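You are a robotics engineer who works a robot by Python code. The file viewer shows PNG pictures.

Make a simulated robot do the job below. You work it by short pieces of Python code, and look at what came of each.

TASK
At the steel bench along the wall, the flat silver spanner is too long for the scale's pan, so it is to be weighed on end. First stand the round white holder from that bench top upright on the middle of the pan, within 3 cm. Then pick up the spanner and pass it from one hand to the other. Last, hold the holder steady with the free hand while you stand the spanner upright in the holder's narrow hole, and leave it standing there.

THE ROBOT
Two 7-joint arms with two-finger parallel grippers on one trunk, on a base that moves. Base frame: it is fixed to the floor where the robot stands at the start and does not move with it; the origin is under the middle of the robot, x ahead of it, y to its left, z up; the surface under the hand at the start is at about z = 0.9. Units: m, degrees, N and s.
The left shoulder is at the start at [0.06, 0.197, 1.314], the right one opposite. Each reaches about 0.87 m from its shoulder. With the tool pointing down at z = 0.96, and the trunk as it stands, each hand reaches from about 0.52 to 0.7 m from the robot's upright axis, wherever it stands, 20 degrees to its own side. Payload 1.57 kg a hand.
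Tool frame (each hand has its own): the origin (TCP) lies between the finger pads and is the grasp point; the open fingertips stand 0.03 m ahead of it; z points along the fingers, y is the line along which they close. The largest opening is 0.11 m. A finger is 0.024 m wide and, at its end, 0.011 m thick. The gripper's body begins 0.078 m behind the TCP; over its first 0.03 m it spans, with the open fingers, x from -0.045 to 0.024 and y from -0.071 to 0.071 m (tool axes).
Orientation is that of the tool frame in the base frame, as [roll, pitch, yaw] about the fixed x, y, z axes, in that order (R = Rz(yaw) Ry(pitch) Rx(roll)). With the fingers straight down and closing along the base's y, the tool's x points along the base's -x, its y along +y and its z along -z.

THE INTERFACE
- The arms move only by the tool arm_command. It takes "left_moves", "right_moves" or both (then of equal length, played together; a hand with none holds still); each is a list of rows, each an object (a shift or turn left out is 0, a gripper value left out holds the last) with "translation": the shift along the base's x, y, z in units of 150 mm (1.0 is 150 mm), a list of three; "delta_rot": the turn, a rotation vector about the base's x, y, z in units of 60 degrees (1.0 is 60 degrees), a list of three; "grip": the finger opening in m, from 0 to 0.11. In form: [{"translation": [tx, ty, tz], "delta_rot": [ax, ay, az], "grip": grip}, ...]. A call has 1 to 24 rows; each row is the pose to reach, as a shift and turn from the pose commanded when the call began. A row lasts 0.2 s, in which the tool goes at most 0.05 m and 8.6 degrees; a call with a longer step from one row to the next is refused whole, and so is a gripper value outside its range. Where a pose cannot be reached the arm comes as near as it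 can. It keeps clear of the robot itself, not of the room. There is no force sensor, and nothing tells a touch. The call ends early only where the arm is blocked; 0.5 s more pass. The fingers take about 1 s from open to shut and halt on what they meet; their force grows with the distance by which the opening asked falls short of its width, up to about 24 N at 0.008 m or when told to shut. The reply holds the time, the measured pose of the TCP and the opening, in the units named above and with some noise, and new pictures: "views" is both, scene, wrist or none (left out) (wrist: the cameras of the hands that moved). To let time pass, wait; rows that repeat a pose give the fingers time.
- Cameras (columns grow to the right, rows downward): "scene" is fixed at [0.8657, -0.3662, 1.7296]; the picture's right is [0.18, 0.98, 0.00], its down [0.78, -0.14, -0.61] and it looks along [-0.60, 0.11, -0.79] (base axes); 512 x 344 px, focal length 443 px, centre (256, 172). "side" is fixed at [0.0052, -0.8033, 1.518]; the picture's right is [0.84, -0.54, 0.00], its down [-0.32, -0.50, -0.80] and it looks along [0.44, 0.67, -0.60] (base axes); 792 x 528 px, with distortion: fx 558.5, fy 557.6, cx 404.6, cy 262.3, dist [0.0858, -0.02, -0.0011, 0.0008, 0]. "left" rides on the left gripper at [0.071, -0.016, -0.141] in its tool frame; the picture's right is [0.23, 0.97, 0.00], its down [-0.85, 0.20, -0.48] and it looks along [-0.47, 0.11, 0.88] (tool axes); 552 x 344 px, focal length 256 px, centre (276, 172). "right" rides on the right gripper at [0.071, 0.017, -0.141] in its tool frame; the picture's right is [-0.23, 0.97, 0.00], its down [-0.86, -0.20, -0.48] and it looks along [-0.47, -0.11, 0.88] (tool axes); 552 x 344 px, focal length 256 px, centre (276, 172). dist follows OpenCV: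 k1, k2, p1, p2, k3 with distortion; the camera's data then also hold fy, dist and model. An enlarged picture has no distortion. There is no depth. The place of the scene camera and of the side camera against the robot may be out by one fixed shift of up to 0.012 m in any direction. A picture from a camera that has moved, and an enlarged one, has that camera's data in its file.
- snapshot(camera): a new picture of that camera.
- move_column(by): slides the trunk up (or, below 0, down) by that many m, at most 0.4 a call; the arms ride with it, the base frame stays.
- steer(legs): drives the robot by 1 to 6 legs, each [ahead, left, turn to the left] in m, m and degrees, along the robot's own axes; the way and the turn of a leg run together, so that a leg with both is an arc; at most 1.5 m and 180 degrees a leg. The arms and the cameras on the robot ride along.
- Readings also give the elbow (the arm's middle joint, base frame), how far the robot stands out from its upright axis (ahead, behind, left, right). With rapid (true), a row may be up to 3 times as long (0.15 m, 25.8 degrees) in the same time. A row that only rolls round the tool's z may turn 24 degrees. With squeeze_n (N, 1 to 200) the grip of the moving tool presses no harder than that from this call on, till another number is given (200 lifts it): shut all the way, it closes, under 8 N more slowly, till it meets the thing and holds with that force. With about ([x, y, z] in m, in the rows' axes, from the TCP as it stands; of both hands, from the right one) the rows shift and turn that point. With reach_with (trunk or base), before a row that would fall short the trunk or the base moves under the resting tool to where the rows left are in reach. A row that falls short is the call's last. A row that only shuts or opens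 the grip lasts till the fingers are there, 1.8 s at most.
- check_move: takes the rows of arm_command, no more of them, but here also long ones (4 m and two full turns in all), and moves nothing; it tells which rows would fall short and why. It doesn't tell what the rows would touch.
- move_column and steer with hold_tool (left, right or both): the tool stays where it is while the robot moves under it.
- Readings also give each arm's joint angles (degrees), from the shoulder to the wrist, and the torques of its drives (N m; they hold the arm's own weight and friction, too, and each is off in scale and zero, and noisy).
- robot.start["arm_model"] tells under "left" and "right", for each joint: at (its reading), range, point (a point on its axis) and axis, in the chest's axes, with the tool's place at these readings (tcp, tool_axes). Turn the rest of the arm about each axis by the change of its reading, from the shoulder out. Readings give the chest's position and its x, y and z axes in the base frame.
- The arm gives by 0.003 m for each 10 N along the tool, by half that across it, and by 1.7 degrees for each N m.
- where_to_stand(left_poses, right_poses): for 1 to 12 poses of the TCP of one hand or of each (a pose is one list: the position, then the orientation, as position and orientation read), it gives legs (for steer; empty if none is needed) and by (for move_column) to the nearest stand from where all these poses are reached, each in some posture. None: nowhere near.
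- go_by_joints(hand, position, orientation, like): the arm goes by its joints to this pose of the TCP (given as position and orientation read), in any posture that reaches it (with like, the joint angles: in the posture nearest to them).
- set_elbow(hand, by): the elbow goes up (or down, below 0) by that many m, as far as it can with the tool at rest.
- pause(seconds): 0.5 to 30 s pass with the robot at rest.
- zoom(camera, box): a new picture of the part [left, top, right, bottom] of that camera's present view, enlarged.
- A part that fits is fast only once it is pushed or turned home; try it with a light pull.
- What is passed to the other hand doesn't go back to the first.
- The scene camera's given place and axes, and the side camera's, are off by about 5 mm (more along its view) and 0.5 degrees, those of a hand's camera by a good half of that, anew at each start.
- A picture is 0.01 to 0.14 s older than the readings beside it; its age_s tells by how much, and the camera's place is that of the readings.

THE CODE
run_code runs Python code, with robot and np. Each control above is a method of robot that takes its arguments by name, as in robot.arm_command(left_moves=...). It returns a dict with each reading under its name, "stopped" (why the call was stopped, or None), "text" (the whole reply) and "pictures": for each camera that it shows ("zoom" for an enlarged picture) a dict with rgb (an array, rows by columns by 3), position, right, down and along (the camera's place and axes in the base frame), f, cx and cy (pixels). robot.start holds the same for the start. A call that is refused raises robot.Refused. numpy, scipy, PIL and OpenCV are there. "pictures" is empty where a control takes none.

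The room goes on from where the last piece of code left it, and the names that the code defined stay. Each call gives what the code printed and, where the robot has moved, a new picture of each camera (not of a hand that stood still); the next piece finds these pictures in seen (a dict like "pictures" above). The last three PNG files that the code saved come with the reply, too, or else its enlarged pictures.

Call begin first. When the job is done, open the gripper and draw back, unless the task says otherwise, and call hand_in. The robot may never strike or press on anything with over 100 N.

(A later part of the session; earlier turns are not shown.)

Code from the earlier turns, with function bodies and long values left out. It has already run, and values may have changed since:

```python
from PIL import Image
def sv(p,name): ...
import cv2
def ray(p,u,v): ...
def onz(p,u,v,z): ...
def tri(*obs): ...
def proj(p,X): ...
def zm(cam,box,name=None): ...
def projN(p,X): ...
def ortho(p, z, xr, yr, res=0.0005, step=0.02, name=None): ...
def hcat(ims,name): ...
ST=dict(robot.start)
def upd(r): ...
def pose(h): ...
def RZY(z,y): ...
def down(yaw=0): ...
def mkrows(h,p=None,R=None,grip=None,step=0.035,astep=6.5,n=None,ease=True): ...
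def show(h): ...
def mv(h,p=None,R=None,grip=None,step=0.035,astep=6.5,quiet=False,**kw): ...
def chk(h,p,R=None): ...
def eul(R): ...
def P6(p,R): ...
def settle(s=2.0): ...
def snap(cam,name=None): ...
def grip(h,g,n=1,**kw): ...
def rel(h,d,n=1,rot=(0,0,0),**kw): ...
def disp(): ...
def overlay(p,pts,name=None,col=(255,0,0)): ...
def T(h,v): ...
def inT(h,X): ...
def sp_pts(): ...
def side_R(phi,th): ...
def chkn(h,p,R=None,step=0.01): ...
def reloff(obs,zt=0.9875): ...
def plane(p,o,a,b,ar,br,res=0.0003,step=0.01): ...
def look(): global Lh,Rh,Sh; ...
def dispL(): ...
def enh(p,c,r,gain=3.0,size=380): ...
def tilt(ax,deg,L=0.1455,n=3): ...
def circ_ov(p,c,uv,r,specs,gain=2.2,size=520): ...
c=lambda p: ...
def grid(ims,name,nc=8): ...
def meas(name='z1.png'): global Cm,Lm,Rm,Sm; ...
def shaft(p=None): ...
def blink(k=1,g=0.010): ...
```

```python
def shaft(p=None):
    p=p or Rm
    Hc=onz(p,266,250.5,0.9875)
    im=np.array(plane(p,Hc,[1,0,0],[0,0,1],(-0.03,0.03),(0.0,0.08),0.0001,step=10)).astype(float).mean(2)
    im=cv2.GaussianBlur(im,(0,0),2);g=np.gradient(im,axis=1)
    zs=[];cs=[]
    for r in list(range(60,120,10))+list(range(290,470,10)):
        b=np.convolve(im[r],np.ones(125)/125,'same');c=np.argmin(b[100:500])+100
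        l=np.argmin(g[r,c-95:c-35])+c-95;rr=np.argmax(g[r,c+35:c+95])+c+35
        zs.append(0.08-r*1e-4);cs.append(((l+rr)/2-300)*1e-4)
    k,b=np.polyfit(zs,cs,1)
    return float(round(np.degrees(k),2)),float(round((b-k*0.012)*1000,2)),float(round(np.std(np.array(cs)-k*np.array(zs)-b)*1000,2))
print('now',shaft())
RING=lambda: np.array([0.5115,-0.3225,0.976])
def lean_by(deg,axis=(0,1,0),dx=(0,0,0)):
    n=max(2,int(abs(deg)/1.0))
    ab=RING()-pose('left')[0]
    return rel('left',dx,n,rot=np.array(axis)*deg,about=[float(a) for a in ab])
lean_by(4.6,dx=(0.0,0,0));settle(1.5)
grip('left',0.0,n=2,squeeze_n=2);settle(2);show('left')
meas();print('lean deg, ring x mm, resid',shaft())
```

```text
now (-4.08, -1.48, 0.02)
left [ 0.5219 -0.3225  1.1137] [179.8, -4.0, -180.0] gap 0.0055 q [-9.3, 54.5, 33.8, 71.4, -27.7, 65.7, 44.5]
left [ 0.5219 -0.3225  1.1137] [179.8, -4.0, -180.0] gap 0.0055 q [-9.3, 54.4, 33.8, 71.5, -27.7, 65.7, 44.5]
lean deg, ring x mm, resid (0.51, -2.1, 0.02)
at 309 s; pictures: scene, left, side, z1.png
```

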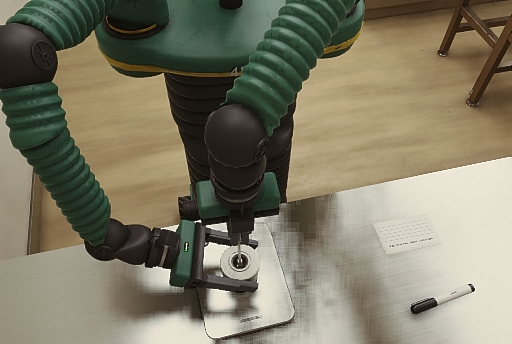

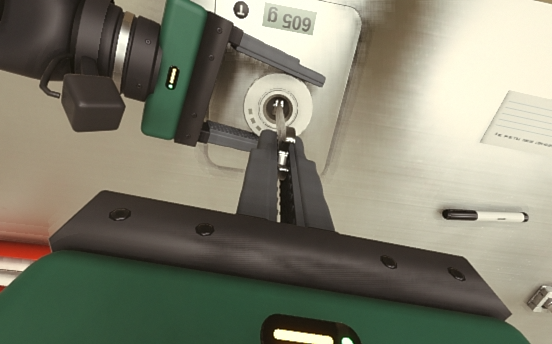

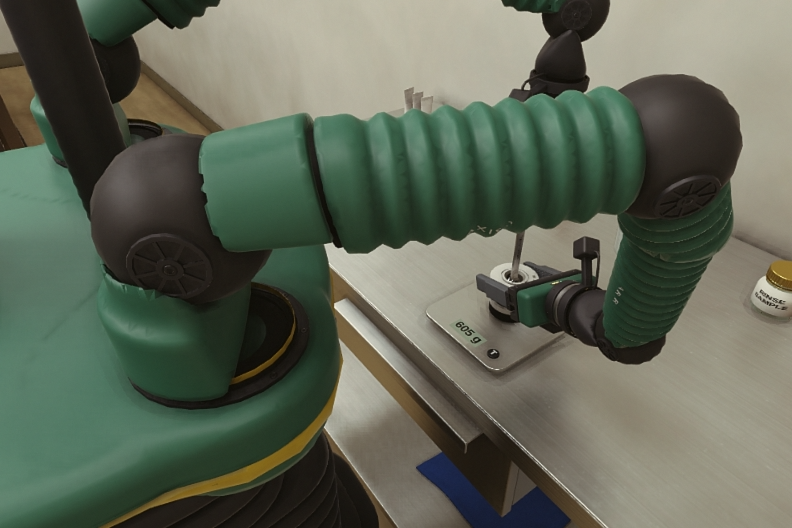

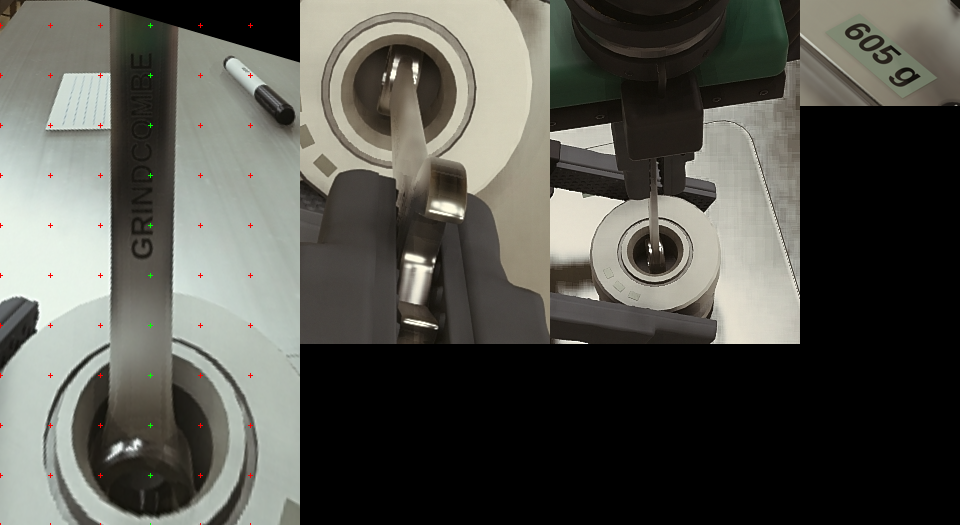

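```python
def blink(k=1,g=0.010):
    e=0.00005/0.15
    rows=[{'translation':[0,0,e*(1+i%2)],'grip':g} for i in range(k)]+[{'translation':[0,0,-e],'grip':0.0},{'translation':[0,0,0],'grip':0.0},{'translation':[0,0,0],'grip':0.0}]
    t0=ST['time'];r=upd(robot.arm_command(left_moves=rows,squeeze_n=200));print('t',ST['time']-t0,r['stopped']);settle(0.7);show('left')
blink(1)
meas();print('lean deg, ring x mm, resid',shaft())
```

```text
t 1.400000000000034 None
left [ 0.5227 -0.3223  1.1151] [179.6, -4.2, -180.0] gap 0.0053 q [-9.4, 54.7, 33.7, 71.0, -27.7, 66.0, 44.4]
lean deg, ring x mm, resid (2.58, -1.46, 0.03)
at 311 s; pictures: scene, side, z1.png
```

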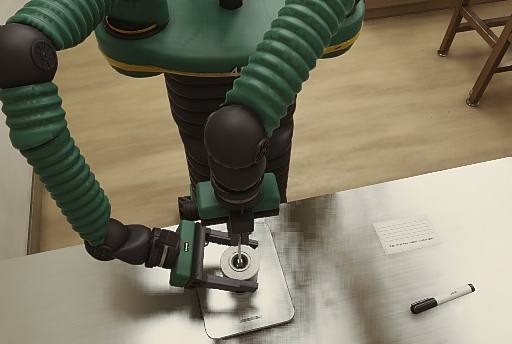

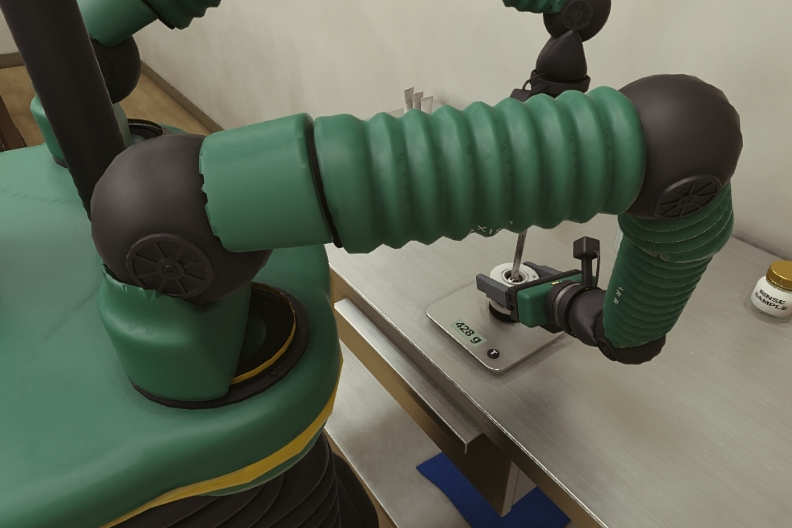

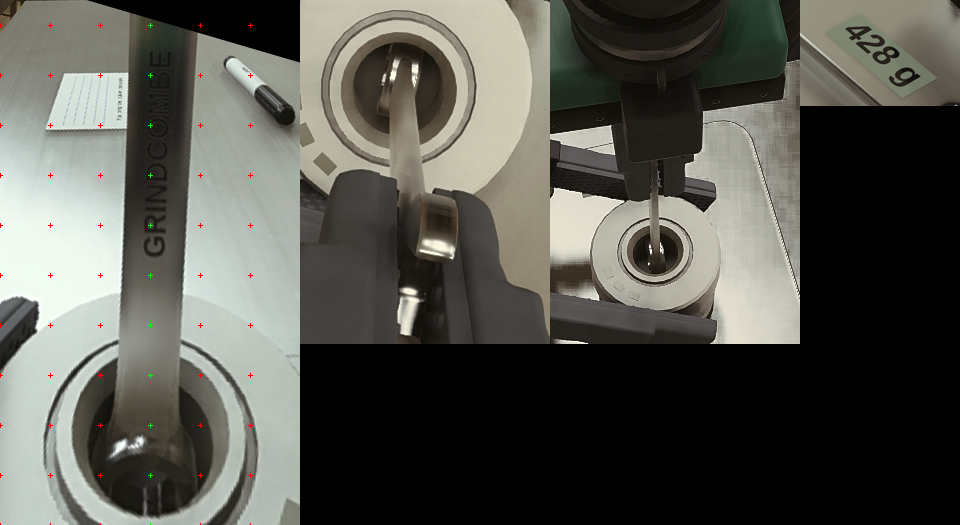

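```python
rel('left',[0,0,0.002],2)
lean_by(-2.4,dx=(0.001,0,0));settle(1)
meas();print(shaft())
def spin(deg,n=None):
    n=n or max(2,int(abs(deg)/5))
    ab=RING()-pose('left')[0]
    return rel('left',[0,0,0],n,rot=(0,0,deg),about=[float(a) for a in ab])
spin(80);settle(1);show('left')
ims=[]
rel('left',[0,0,-0.008],4);settle(0.7);show('left');print(ST['left_joint torques']);ims.append(dispL())
for i in range(10):
    spin(-20);settle(0.5);p,_=pose('left');print(p,ST['left_orientation'],ST['left_joint torques'],ST['left_joint angles'][6]);ims.append(dispL())
    if abs(ST['left_joint torques'][6]+0.1)>0.2 or ST['stopped']: print('change');break
for dz in (0.004,0.002,0.002,0.002,0.002):
    rel('left',[0,0,dz],2);settle(0.7);p,_=pose('left');print(p,ST['left_joint torques']);ims.append(dispL())
look();grid(ims,'z1.png')
```

```text
(0.32, -0.82, 0.02)
left [ 0.5115 -0.3149  1.1157] [179.9, -1.5, -100.4] gap 0.0053 q [-16.3, 45.7, 18.3, 81.7, -14.3, 54.4, 117.5]
left [ 0.5103 -0.3157  1.1131] [-179.9, -1.4, -100.4] gap 0.0053 q [-16.6, 46.0, 18.1, 81.6, -14.4, 54.0, 117.6]
[-1.03, -9.9, 0.46, -2.11, -0.02, -0.53, -0.1]
[ 0.5129 -0.3161  1.1145] [179.9, -1.8, -119.9] [-0.52, -10.84, 0.42, -2.56, -0.19, -0.42, -0.12] 99.5
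[ 0.5174 -0.3188  1.1126] [179.7, -1.4, -140.2] [-0.7, -10.46, 0.52, -1.92, -0.18, -0.53, -0.11] 81.7
[ 0.5172 -0.3203  1.1137] [179.6, -1.5, -160.0] [-1.09, -9.96, 1.0, -1.95, -0.09, -0.44, -0.12] 64.8
[ 0.5178 -0.322   1.1143] [179.9, -1.3, 180.0] [-0.91, -10.28, 0.96, -1.41, -0.06, -0.38, -0.1] 47.0
[ 0.517  -0.3229  1.1129] [179.7, -1.2, 160.2] [-0.88, -10.27, 1.27, -1.75, -0.04, -0.4, -0.11] 29.4
[ 0.5162 -0.3256  1.1122] [179.9, -1.5, 139.8] [-0.8, -10.26, 1.36, -1.57, -0.11, -0.48, -0.1] 12.0
[ 0.5149 -0.3268  1.1142] [179.8, -1.5, 119.8] [-0.63, -11.28, 1.61, -2.13, -0.18, -0.15, -0.1] -6.0
[ 0.5141 -0.3275  1.1133] [179.7, -1.7, 99.9] [-0.62, -11.28, 2.02, -2.08, -0.21, -0.47, -0.13] -23.5
[ 0.5111 -0.3283  1.1128] [179.5, -1.8, 80.0] [-0.8, -10.99, 2.2, -1.78, -0.13, -0.52, -0.1] -40.7
[ 0.5097 -0.329   1.1133] [179.9, -1.5, 59.9] [-0.04, -10.41, 1.65, -1.35, -0.27, -0.42, -0.15] -59.5
[ 0.5108 -0.3274  1.1135] [-0.27, -13.91, 3.42, -3.11, -0.47, -0.15, -0.11]
[ 0.5114 -0.3282  1.1136] [-0.72, -15.27, 4.86, -4.04, -0.29, -0.27, -0.08]
[ 0.5121 -0.3281  1.1147] [-0.39, -15.5, 4.65, -3.71, -0.34, -0.29, -0.1]
[ 0.5116 -0.3282  1.1183] [-0.47, -15.49, 4.71, -3.75, -0.37, -0.29, -0.1]
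[ 0.5105 -0.3263  1.1203] [-0.64, -15.21, 4.66, -3.8, -0.23, -0.28, -0.09]
at 343 s; pictures: scene, left, side, z2.png, z3.png, z1.png
```

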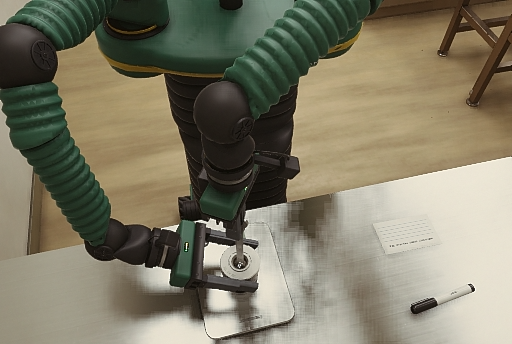

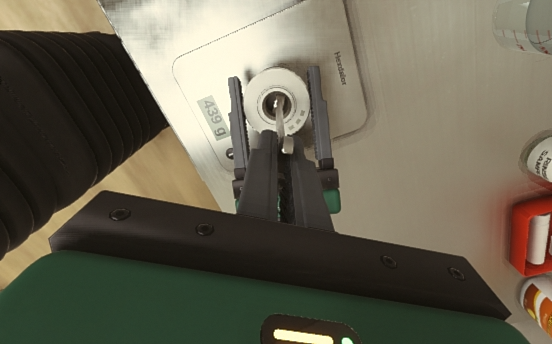

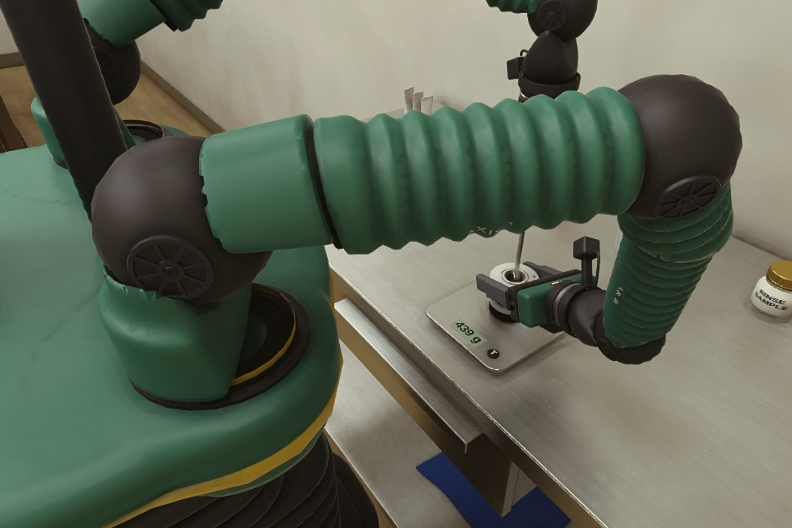

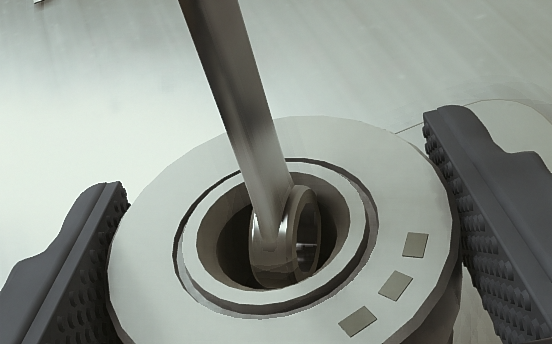

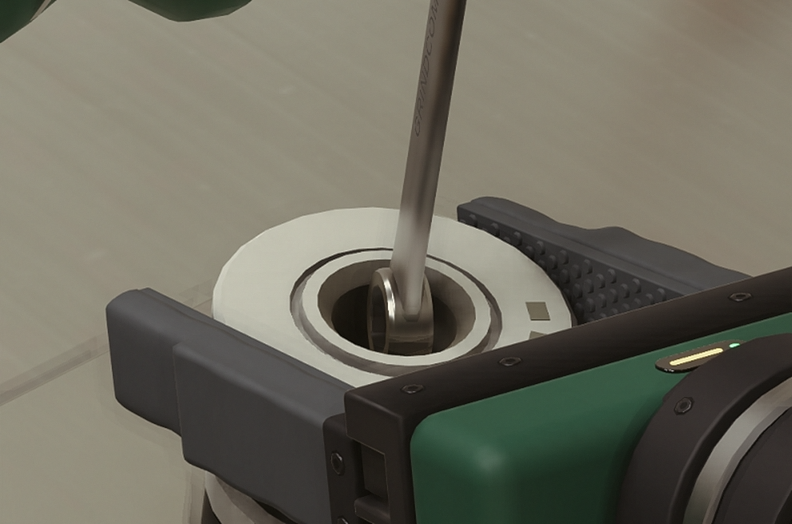

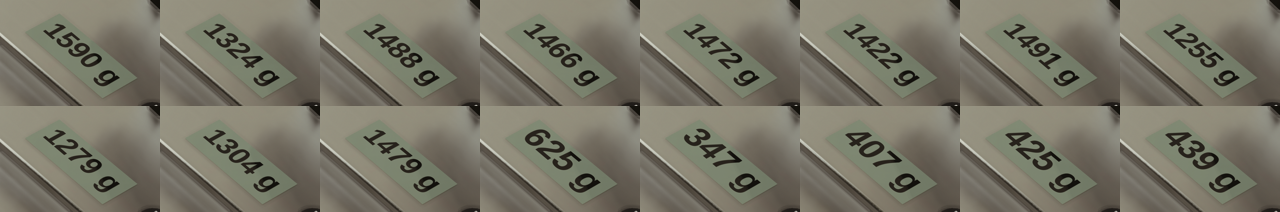

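```python
spin(30);rel('left',[-0.0005,0,-0.006],3);settle(1);show('left')
grip('left',0.0,n=2,squeeze_n=3)
ims=[]
for i in range(3):
    rel('left',[0,0,-0.012],6);settle(0.5);p,_=pose('left');print(p,ST['left_orientation'],ST['left_joint torques'],ST['left_finger_gap'],ST['stopped']);ims.append(dispL())
    if ST['left_joint torques'][1]>-11: print('resist');break
Cm=zm('scene',[195,165,285,290]);Lm=zm('left',[220,70,340,220]);Rm=zm('right',[150,0,400,220],'z2.png')
hcat([Image.fromarray(Cm['rgb']),Image.fromarray(Lm['rgb'])],'z3.png');hcat(ims,'z1.png')
```

```text
left [ 0.5118 -0.3268  1.1151] [-180.0, -1.6, 89.7] gap 0.0053 q [-2.0, 56.9, 49.6, 77.9, -45.6, 66.7, -32.5]
left [ 0.5118 -0.3269  1.1144] [179.9, -1.6, 89.6] gap 0.0054 q [-2.0, 56.7, 49.6, 78.2, -45.7, 66.5, -32.4]
[ 0.5122 -0.3279  1.1022] [180.0, -1.7, 89.6] [-0.47, -15.04, 3.74, -3.28, -0.21, -0.36, -0.1] 0.0054 None
[ 0.5109 -0.3273  1.0902] [179.9, -1.7, 89.6] [-0.73, -14.46, 4.09, -3.34, -0.14, -0.25, -0.09] 0.0054 None
[ 0.5114 -0.3281  1.0801] [179.9, -1.7, 89.6] [-0.73, -14.51, 3.75, -2.98, -0.2, -0.34, -0.07] 0.0055 None
at 353 s; pictures: scene, left, side, z2.png, z3.png, z1.png
```

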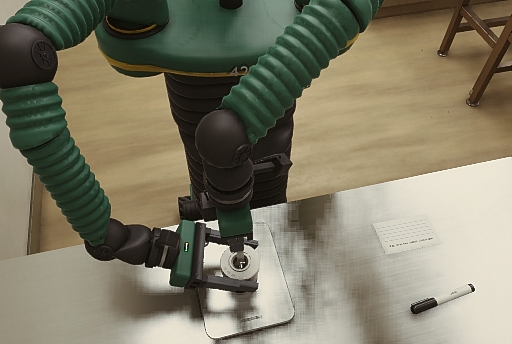

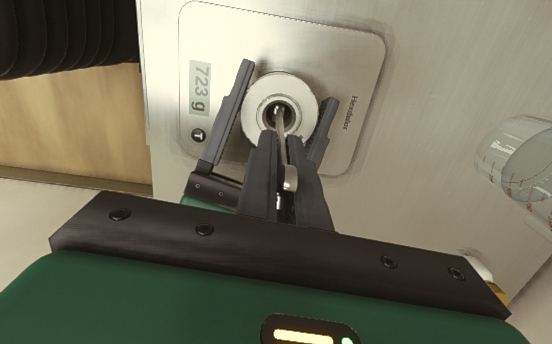

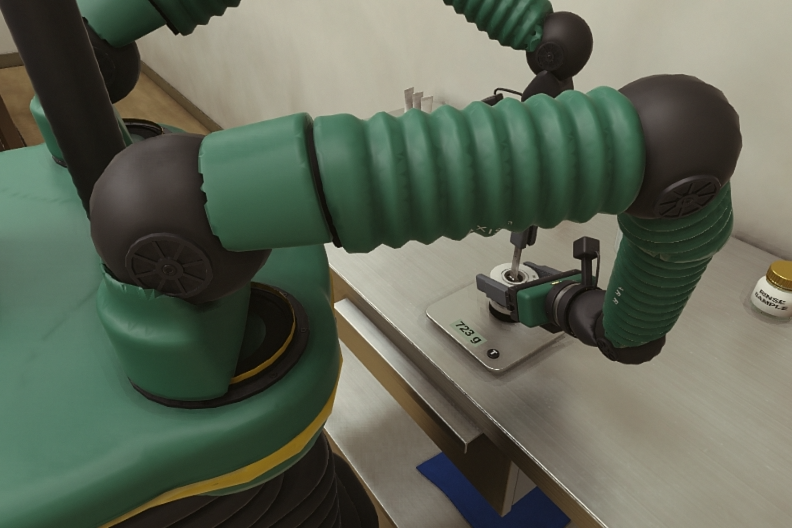

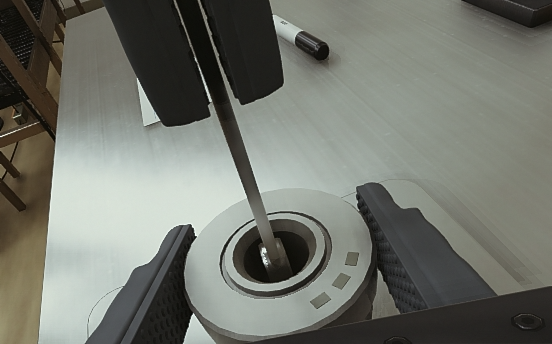

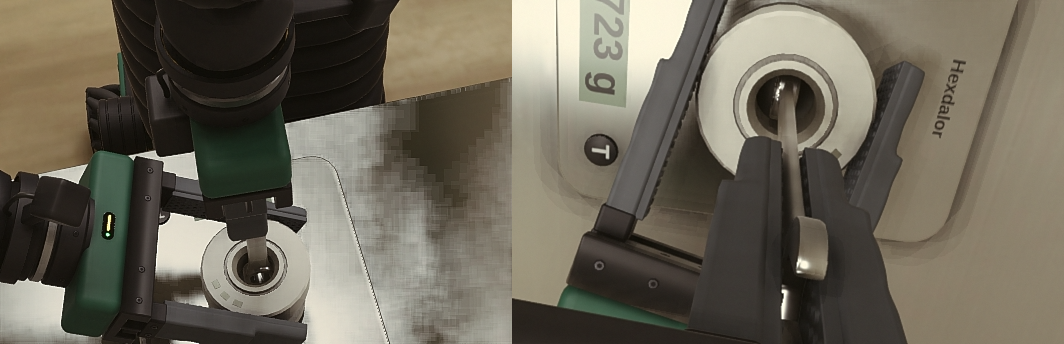

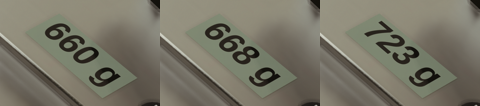

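```python
ims=[]
rel('left',[0,0,-0.012],6);settle(0.5);show('left')
for i in range(8):
    rel('left',[0,0,-0.002],2);settle(0.5);p,_=pose('left');print(p,ST['left_orientation'],ST['left_joint torques'],ST['left_finger_gap'],ST['stopped']);ims.append(dispL())
    if ST['left_joint torques'][1]>-12.3: print('resist');break
Cm=zm('scene',[195,165,285,290]);Lm=zm('left',[220,70,340,220]);Rm=zm('right',[150,0,400,220],'z2.png')
hcat([Image.fromarray(Cm['rgb']),Image.fromarray(Lm['rgb'])],'z3.png');hcat(ims,'z1.png')
```

```text
left [ 0.5106 -0.327   1.0667] [179.8, -1.8, 89.9] gap 0.0054 q [-2.9, 61.6, 47.5, 78.7, -49.3, 62.0, -30.4]
[ 0.5117 -0.3284  1.0656] [179.8, -1.8, 89.9] [-0.55, -14.55, 3.58, -3.05, -0.25, -0.34, -0.07] 0.0055 None
[ 0.5127 -0.3279  1.0643] [179.8, -1.8, 89.9] [-0.59, -14.6, 3.57, -3.18, -0.26, -0.31, -0.09] 0.0056 None
[ 0.5127 -0.3278  1.0619] [179.8, -1.8, 89.9] [-0.56, -14.52, 3.41, -2.99, -0.22, -0.3, -0.07] 0.0056 None
[ 0.5113 -0.3284  1.0579] [179.8, -1.8, 89.9] [-0.68, -14.54, 3.67, -3.07, -0.17, -0.25, -0.1] 0.0055 None
[ 0.5123 -0.3278  1.0561] [179.8, -1.8, 89.9] [-0.55, -14.69, 3.48, -2.95, -0.17, -0.31, -0.09] 0.0055 None
[ 0.5116 -0.3281  1.0562] [179.8, -1.8, 89.9] [-0.49, -13.19, 2.56, -2.49, -0.25, -0.33, -0.1] 0.0055 None
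[ 0.5118 -0.3279  1.0562] [179.7, -1.8, 89.9] [-0.14, -11.38, 1.59, -1.84, -0.32, -0.41, -0.1] 0.0055 None
resist
at 363 s; pictures: scene, left, side, z2.png, z3.png, z1.png
```

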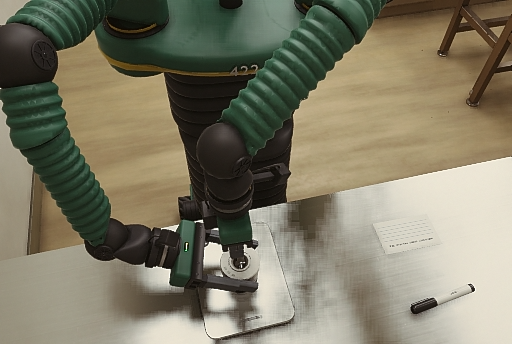

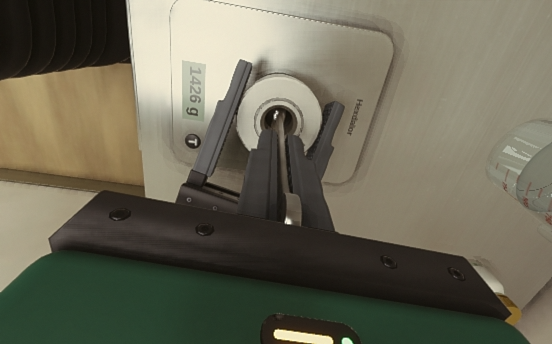

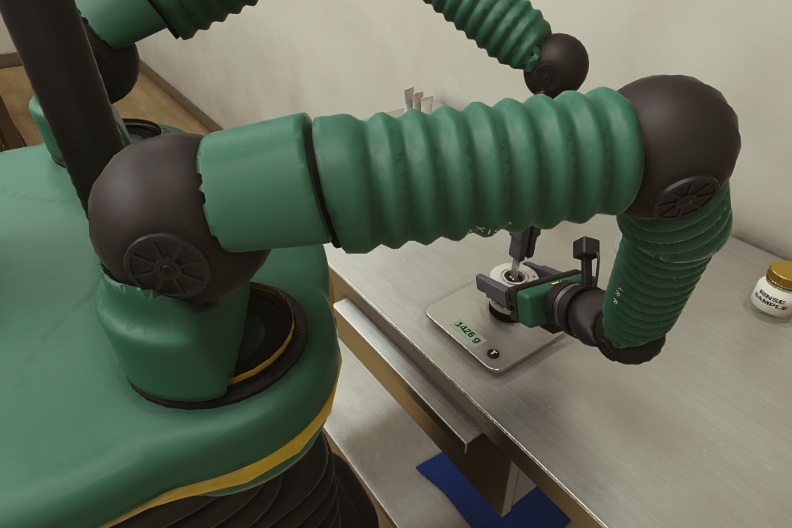

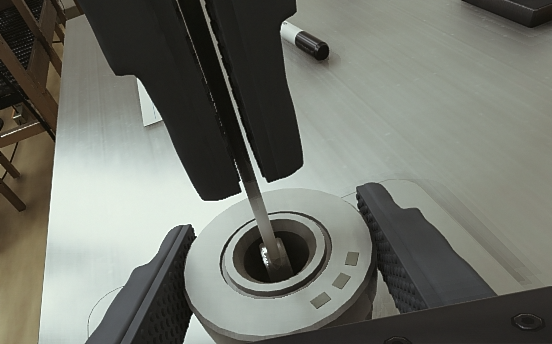

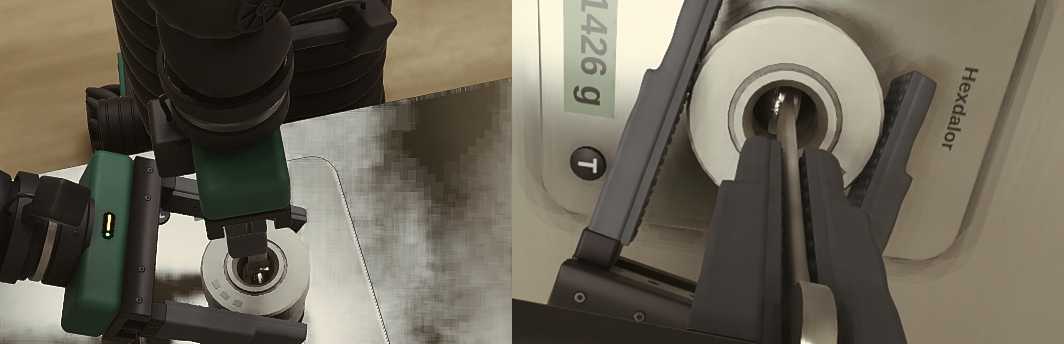

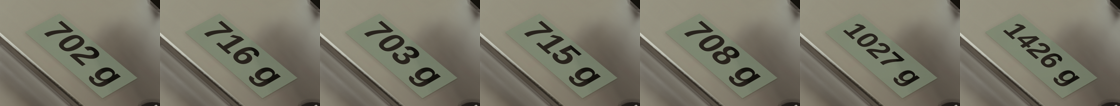

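```python
grip('left',0.0,n=2,squeeze_n=200)
ims=[];rv=[]
for i in range(7):
    rel('left',[0,0,-0.002],2);settle(0.5);p,_=pose('left');print(p,ST['left_orientation'],ST['left_joint torques'],ST['right_position'],ST['stopped']);ims.append(dispL())
    rv.append(Image.fromarray(zm('right',[235,115,315,190])['rgb']).resize((276,172)))
    if p[2]<1.0535 or ST['stopped'] or ST['left_joint torques'][1]>1.0: print('moved/limit');break
grid(ims,'z1.png');grid(rv,'z2.png',4)
```

```text
left [ 0.5113 -0.3284  1.0561] [179.6, -1.8, 89.9] gap 0.0053 q [-3.7, 62.7, 46.7, 78.2, -49.9, 61.1, -30.1]
[ 0.5114 -0.3283  1.0561] [179.7, -1.8, 89.9] [-0.37, -9.49, 0.78, -1.26, -0.32, -0.57, -0.13] [0.5115, -0.3189, 0.9763] None
[ 0.5118 -0.3288  1.0567] [179.6, -1.8, 89.9] [-0.52, -7.15, -0.01, -0.14, -0.06, -0.42, -0.13] [0.5114, -0.3189, 0.9763] None
[ 0.5118 -0.3293  1.0566] [179.7, -1.9, 89.9] [-0.74, -4.42, -1.37, 0.8, -0.14, -0.73, -0.1] [0.5113, -0.3189, 0.9763] None
[ 0.5103 -0.3296  1.0583] [179.7, -2.0, 90.0] [-0.44, -3.69, -1.9, 0.97, -0.19, -0.88, -0.11] [0.5112, -0.3189, 0.9763] None
[ 0.5102 -0.3295  1.0583] [179.5, -1.9, 89.8] [-0.16, -1.85, -3.13, 1.82, -0.33, -0.81, -0.11] [0.5111, -0.3189, 0.9762] None
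[ 0.5101 -0.3297  1.0582] [179.6, -2.0, 89.8] [-0.07, 0.04, -4.13, 2.48, -0.29, -0.85, -0.14] [0.511, -0.3188, 0.9762] None
[ 0.5094 -0.3286  1.0572] [179.6, -2.0, 89.8] [0.03, 1.93, -5.1, 3.28, -0.26, -0.97, -0.14] [0.5109, -0.3188, 0.9762] None
moved/limit
at 371 s; pictures: scene, side, z1.png, z2.png
```

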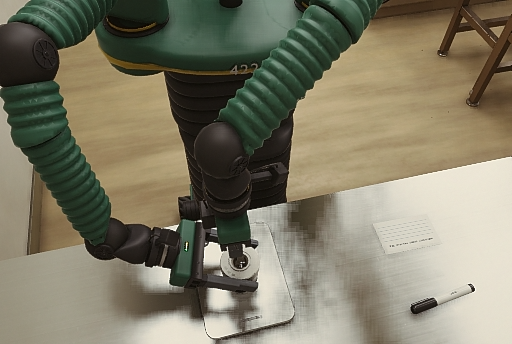

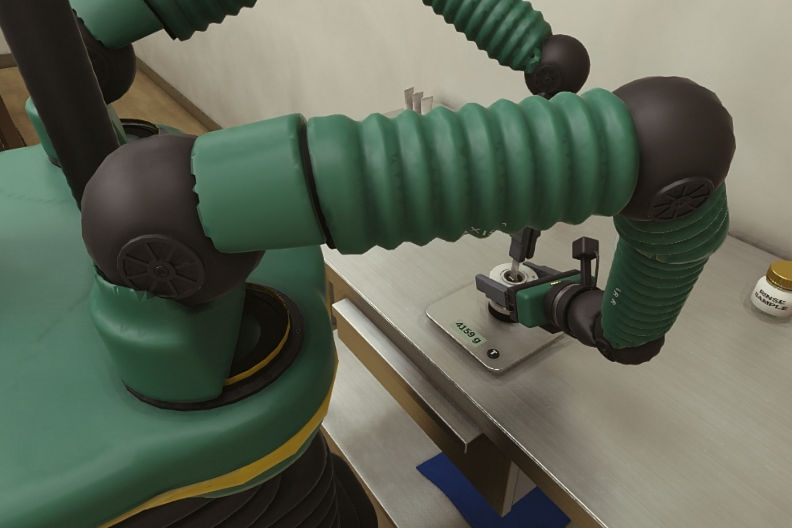

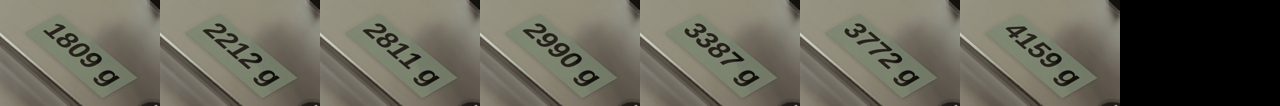

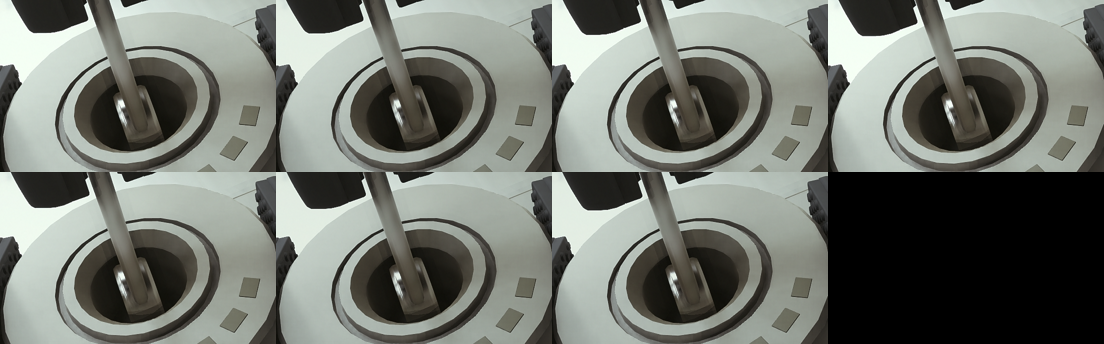

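```python
ims=[];rv=[]
rel('left',[0,0,0.015],10);settle(0.7);show('left');ims.append(dispL())
for i in range(6):
    rel('left',[0,0,0.0015],2);settle(0.6);p,_=pose('left');print(p,ST['left_orientation'],ST['left_joint torques'],ST['right_position'],ST['stopped']);ims.append(dispL())
    rv.append(Image.fromarray(zm('right',[235,115,315,190])['rgb']).resize((276,172)))
grid(ims,'z1.png');grid(rv,'z2.png',4)
```

```text
left [ 0.5113 -0.3282  1.0561] [179.9, -1.7, 89.8] gap 0.0049 q [-3.6, 62.5, 46.4, 78.3, -49.4, 60.8, -30.4]
[ 0.5113 -0.3281  1.0562] [179.9, -1.7, 89.8] [-0.39, -13.28, 2.42, -2.37, -0.27, -0.02, -0.11] [0.5111, -0.3188, 0.9763] None
[ 0.5114 -0.3278  1.0562] [179.9, -1.5, 89.8] [-0.29, -14.08, 2.93, -2.69, -0.27, 0.01, -0.11] [0.5113, -0.3187, 0.9763] None
[ 0.5118 -0.3279  1.0577] [179.7, -1.6, 89.8] [-0.42, -16.09, 4.26, -3.56, -0.21, -0.06, -0.07] [0.5118, -0.3188, 0.9763] None
[ 0.5112 -0.328   1.0596] [179.7, -1.7, 89.8] [-0.48, -16.0, 4.27, -3.54, -0.15, -0.22, -0.08] [0.5118, -0.3188, 0.9763] None
[ 0.5118 -0.327   1.0606] [179.7, -1.7, 89.8] [-0.67, -15.89, 4.19, -3.5, -0.16, -0.22, -0.09] [0.5118, -0.3188, 0.9763] None
[ 0.5107 -0.328   1.0608] [179.7, -1.7, 89.8] [-0.76, -16.02, 4.18, -3.6, -0.21, -0.22, -0.09] [0.5118, -0.3188, 0.9763] None
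at 381 s; pictures: scene, left, side, z1.png, z2.png
```

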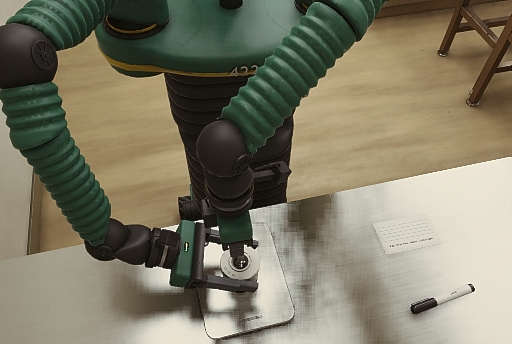

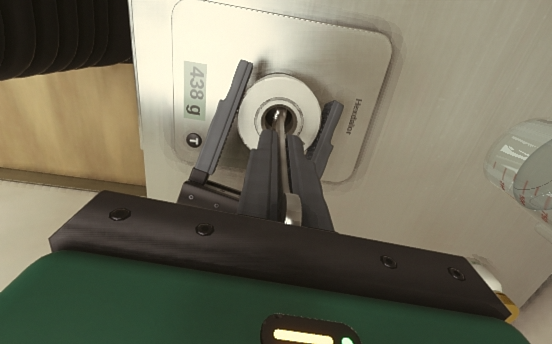

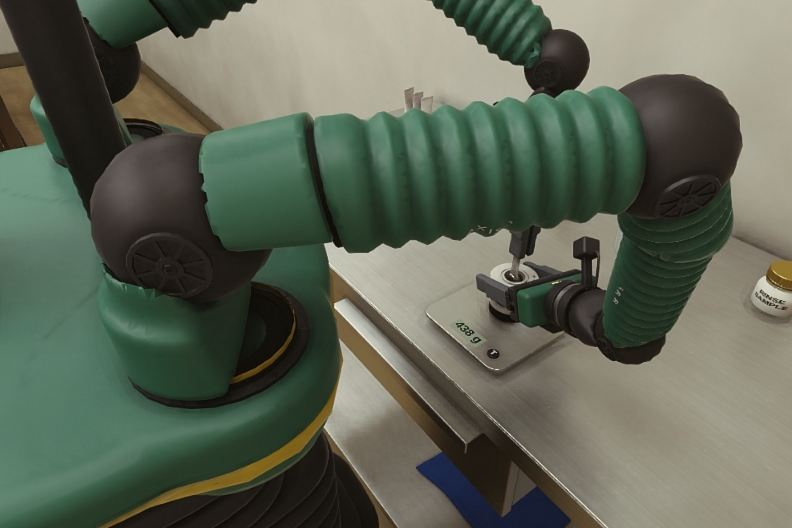

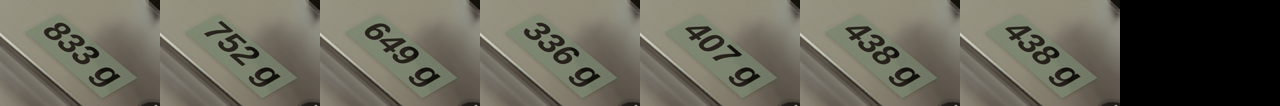

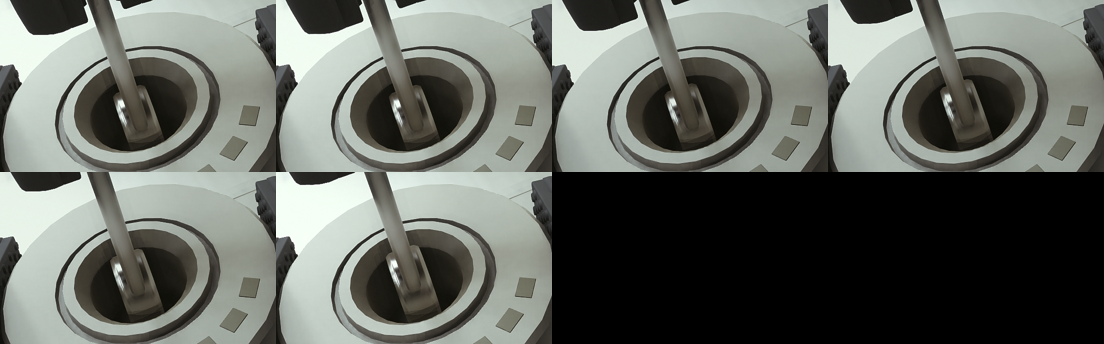

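```python
rel('left',[0,0,-0.0035],3);settle(0.5)
grip('left',0.0,n=2,squeeze_n=1);settle(0.5)
ims=[];rv=[]
def rview(): return Image.fromarray(zm('right',[235,115,315,190])['rgb']).resize((276,172))
rv.append(rview());ims.append(dispL())
for i in range(3):
    rel('left',[0,0,0.003],3);settle(0.6);p,_=pose('left');print(p,ST['left_orientation'],ST['left_finger_gap']);ims.append(dispL());rv.append(rview())
grid(ims,'z1.png');grid(rv,'z2.png',4)
```

```text
left [ 0.5122 -0.3274  1.0587] [179.9, -1.8, 89.8] gap 0.005 q [-3.6, 62.2, 46.3, 78.6, -49.2, 60.9, -30.5]
[ 0.5113 -0.3276  1.0628] [179.9, -1.8, 89.8] 0.005
[ 0.5121 -0.3276  1.064 ] [179.9, -1.8, 89.8] 0.005
[ 0.5115 -0.3278  1.0667] [179.9, -1.8, 89.8] 0.005
at 388 s; pictures: scene, left, side, z1.png, z2.png
```

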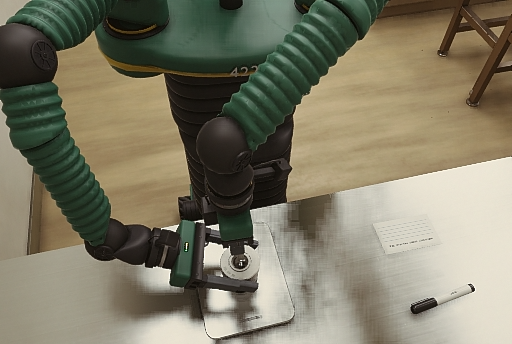

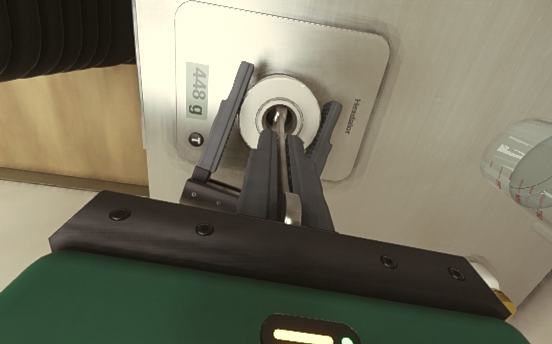

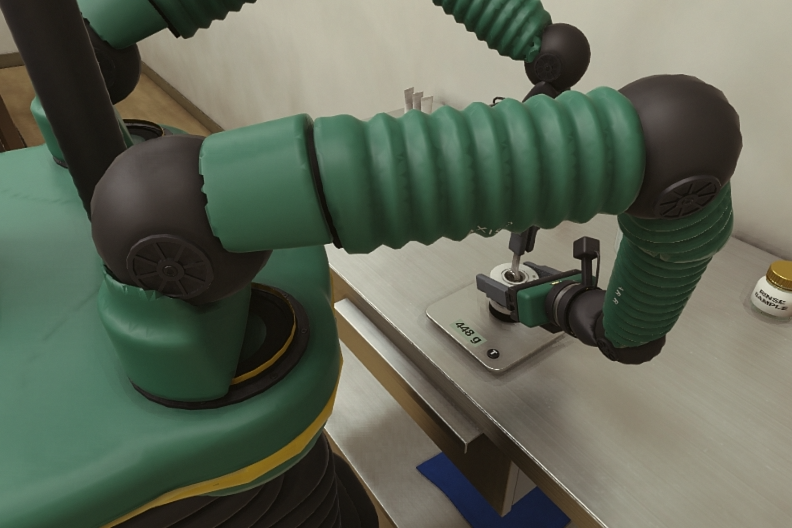

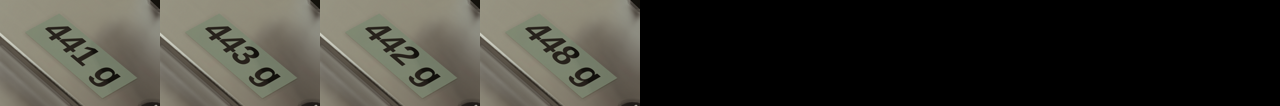

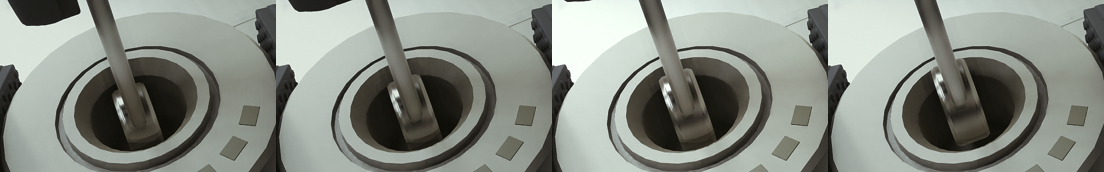

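```python
grip('left',0.0,n=2,squeeze_n=200)
spin(-10)
rel('left',[0,-0.0005,-0.0095],5);settle(0.7);show('left')
U=np.array([0.174,0.985,0]);N=np.array([0.985,-0.174,0])
ims=[dispL()];sv_=[]
def sview(): return Image.fromarray(zm('side',[480,235,550,295])['rgb']).resize((396,262))
sv_.append(sview())
for i in range(3):
    lean_by(6,axis=-N);settle(0.7);p,_=pose('left');print(p,T('left',[0.002,0,0.0805]),ST['left_orientation'],ST['left_joint torques'],ST['stopped']);ims.append(dispL());sv_.append(sview())
    if ST['stopped']:break
grid(ims,'z1.png');grid(sv_,'z2.png',2)
Cm=zm('scene',[210,215,290,290]);Lm=zm('left',[220,70,340,220])
hcat([Image.fromarray(Cm['rgb']),Image.fromarray(Lm['rgb'])],'z3.png')
```

```text
left [ 0.5119 -0.3278  1.067 ] [180.0, -1.8, 89.8] gap 0.005 q [-2.7, 61.8, 48.2, 78.5, -49.7, 62.7, -30.4]
left [ 0.5118 -0.3268  1.0579] [179.9, -1.4, 79.9] gap 0.0049 q [-2.1, 62.9, 48.8, 79.4, -51.6, 61.5, -39.1]
[ 0.5113 -0.3197  1.058 ] [ 0.5109 -0.324   0.9776] [179.7, 4.5, 79.8] [-0.74, -15.09, 5.02, -3.17, -0.01, -0.37, -0.1] None
[ 0.5141 -0.3121  1.0583] [ 0.5121 -0.3247  0.9788] [179.8, 10.5, 79.8] [-0.79, -15.17, 5.61, -3.1, 0.02, -0.49, -0.1] None
[ 0.5152 -0.3031  1.0561] [ 0.5114 -0.3236  0.9783] [180.0, 16.4, 79.6] [-0.84, -14.83, 6.01, -2.8, 0.13, -0.58, -0.09] None
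at 398 s; pictures: scene, left, side, z1.png, z2.png, z3.png
```

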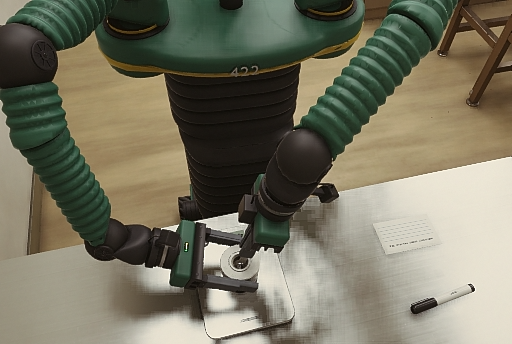

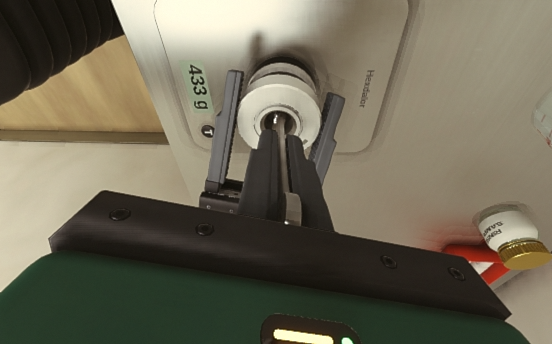

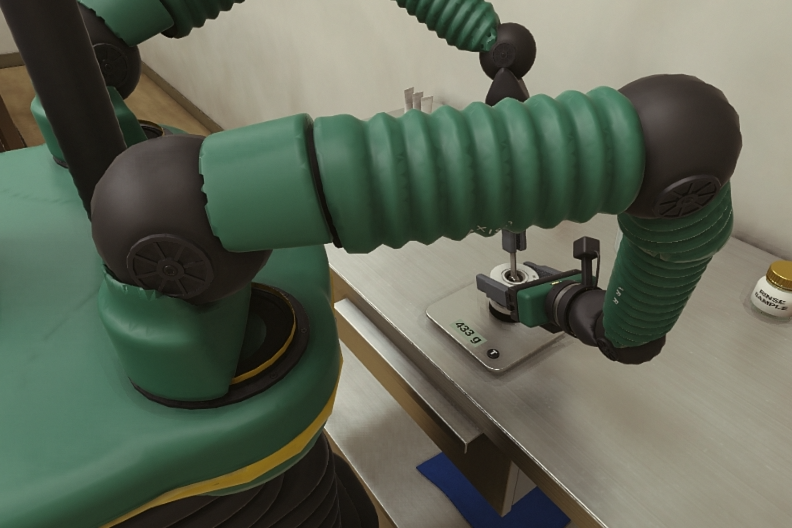

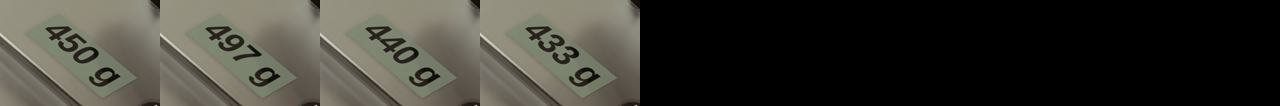

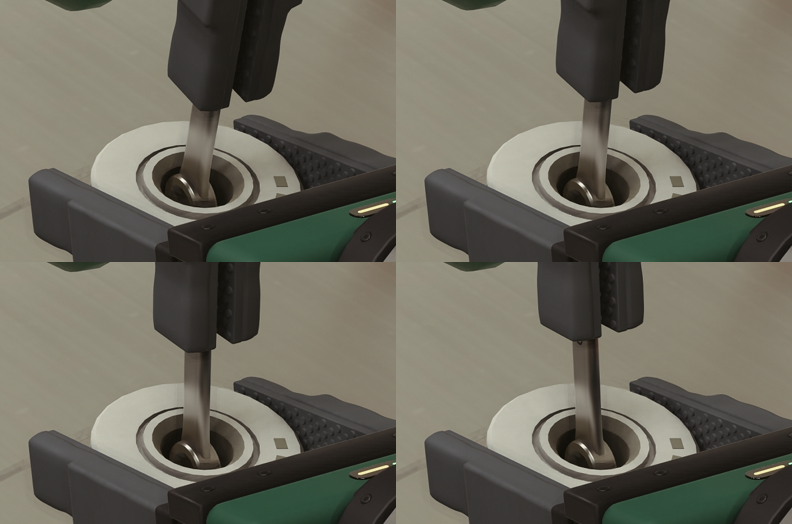

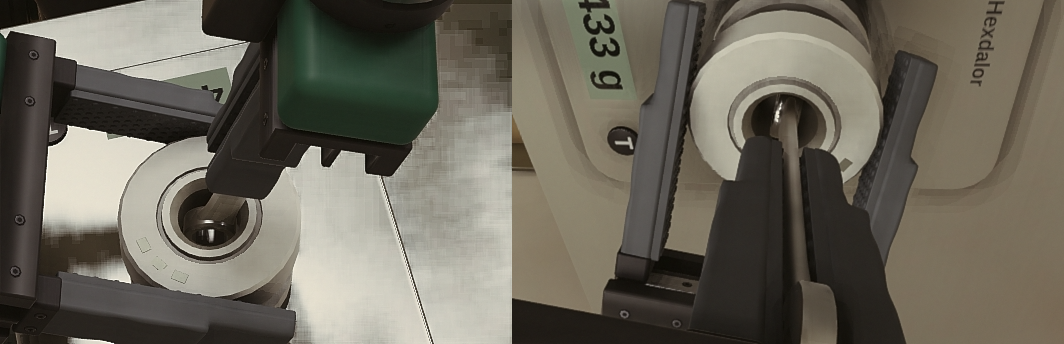

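```python
rel('left',[0,-0.0005,-0.0018],2);settle(0.7)
ims=[dispL()];sv_=[sview()]
for i in range(3):
    lean_by(2.7,axis=-N);settle(0.7);p,_=pose('left');print(p,T('left',[0.002,0,0.0805]),ST['left_orientation'],ST['left_joint torques'],ST['right_orientation']);ims.append(dispL());sv_.append(sview())
    if ST['stopped']:break
grid(ims,'z1.png');grid(sv_,'z2.png',2)
Cm=zm('scene',[210,215,290,290]);Lm=zm('left',[220,70,340,220])
hcat([Image.fromarray(Cm['rgb']),Image.fromarray(Lm['rgb'])],'z3.png')
```

```text
[ 0.5169 -0.2998  1.0539] [ 0.513  -0.3241  0.9772] [179.7, 19.2, 80.0] [-0.66, -13.84, 5.51, -2.28, 0.05, -0.45, -0.1] [-179.4, -68.2, 79.3]
[ 0.5176 -0.2958  1.0532] [ 0.513  -0.3237  0.9778] [179.8, 22.0, 80.0] [-0.92, -13.46, 5.44, -1.87, 0.06, -0.49, -0.1] [-179.4, -68.2, 79.3]
[ 0.5165 -0.292   1.0503] [ 0.5114 -0.3231  0.9762] [179.8, 24.5, 80.1] [-1.1, -13.59, 6.08, -1.8, 0.19, -0.55, -0.1] [-179.4, -68.2, 79.3]
at 404 s; pictures: scene, left, side, z1.png, z2.png, z3.png
```

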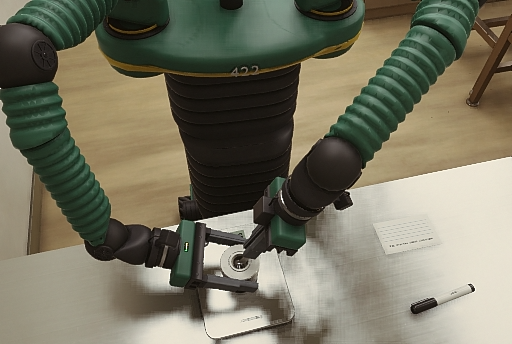

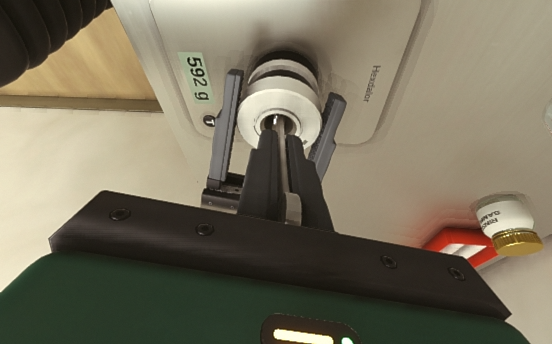

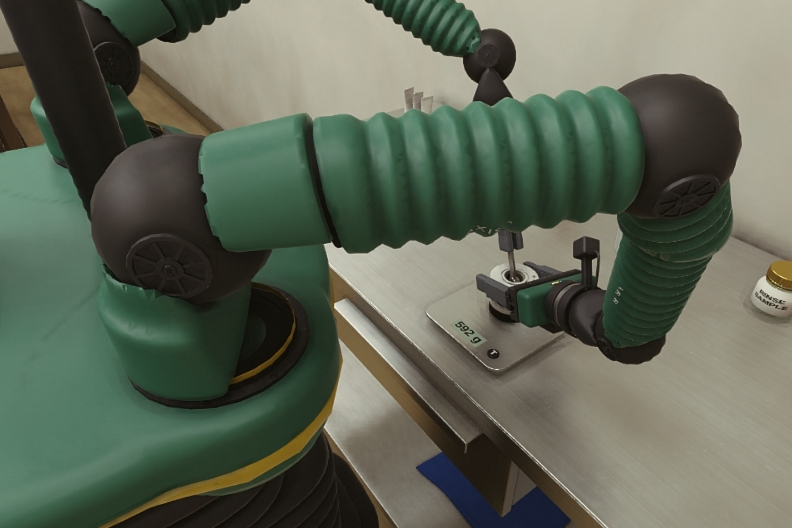

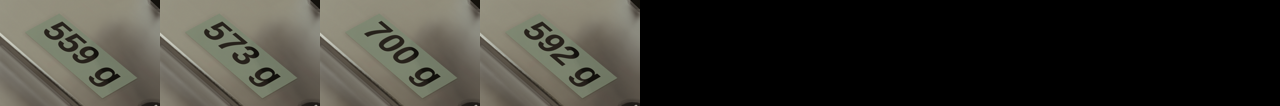

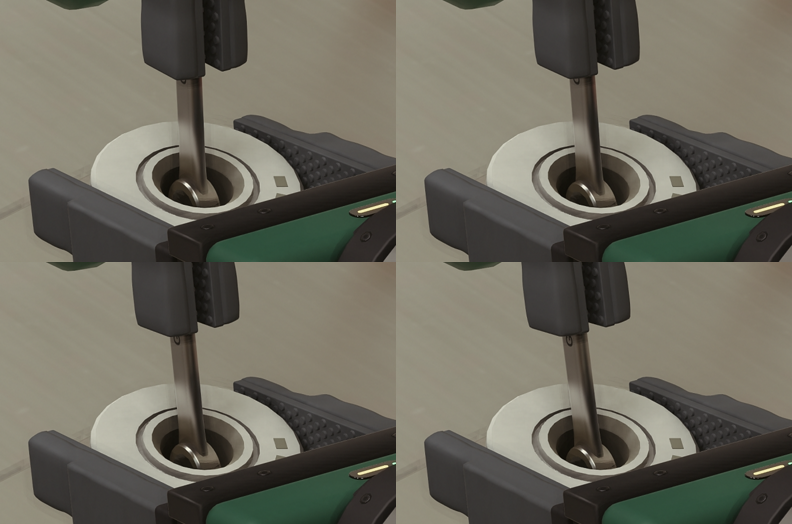

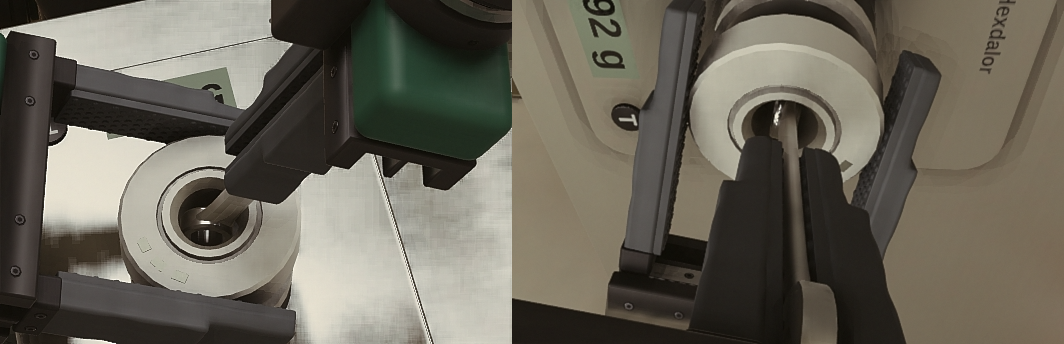

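```python
rel('left',[-0.0005,0,0.0],1)
lean_by(1.5,axis=-N);settle(1)
s0=sview();L0=zm('left',[220,70,340,240])
blink(1,0.009)
s1=sview();Lm=zm('left',[220,70,340,240]);Cm=zm('scene',[210,200,320,290])
hcat([s0,s1,dispL()],'z1.png');hcat([Image.fromarray(p['rgb'][:,120:430]) for p in (L0,Lm)]+[Image.fromarray(Cm['rgb'])],'z2.png')
```

```text
t 1.1999999999999886 None
left [ 0.5167 -0.2897  1.05  ] [179.9, 26.1, 80.2] gap 0.0049 q [23.9, 70.8, 60.6, 89.5, -42.9, 46.0, -59.5]
at 408 s; pictures: scene, side, z1.png, z2.png
```

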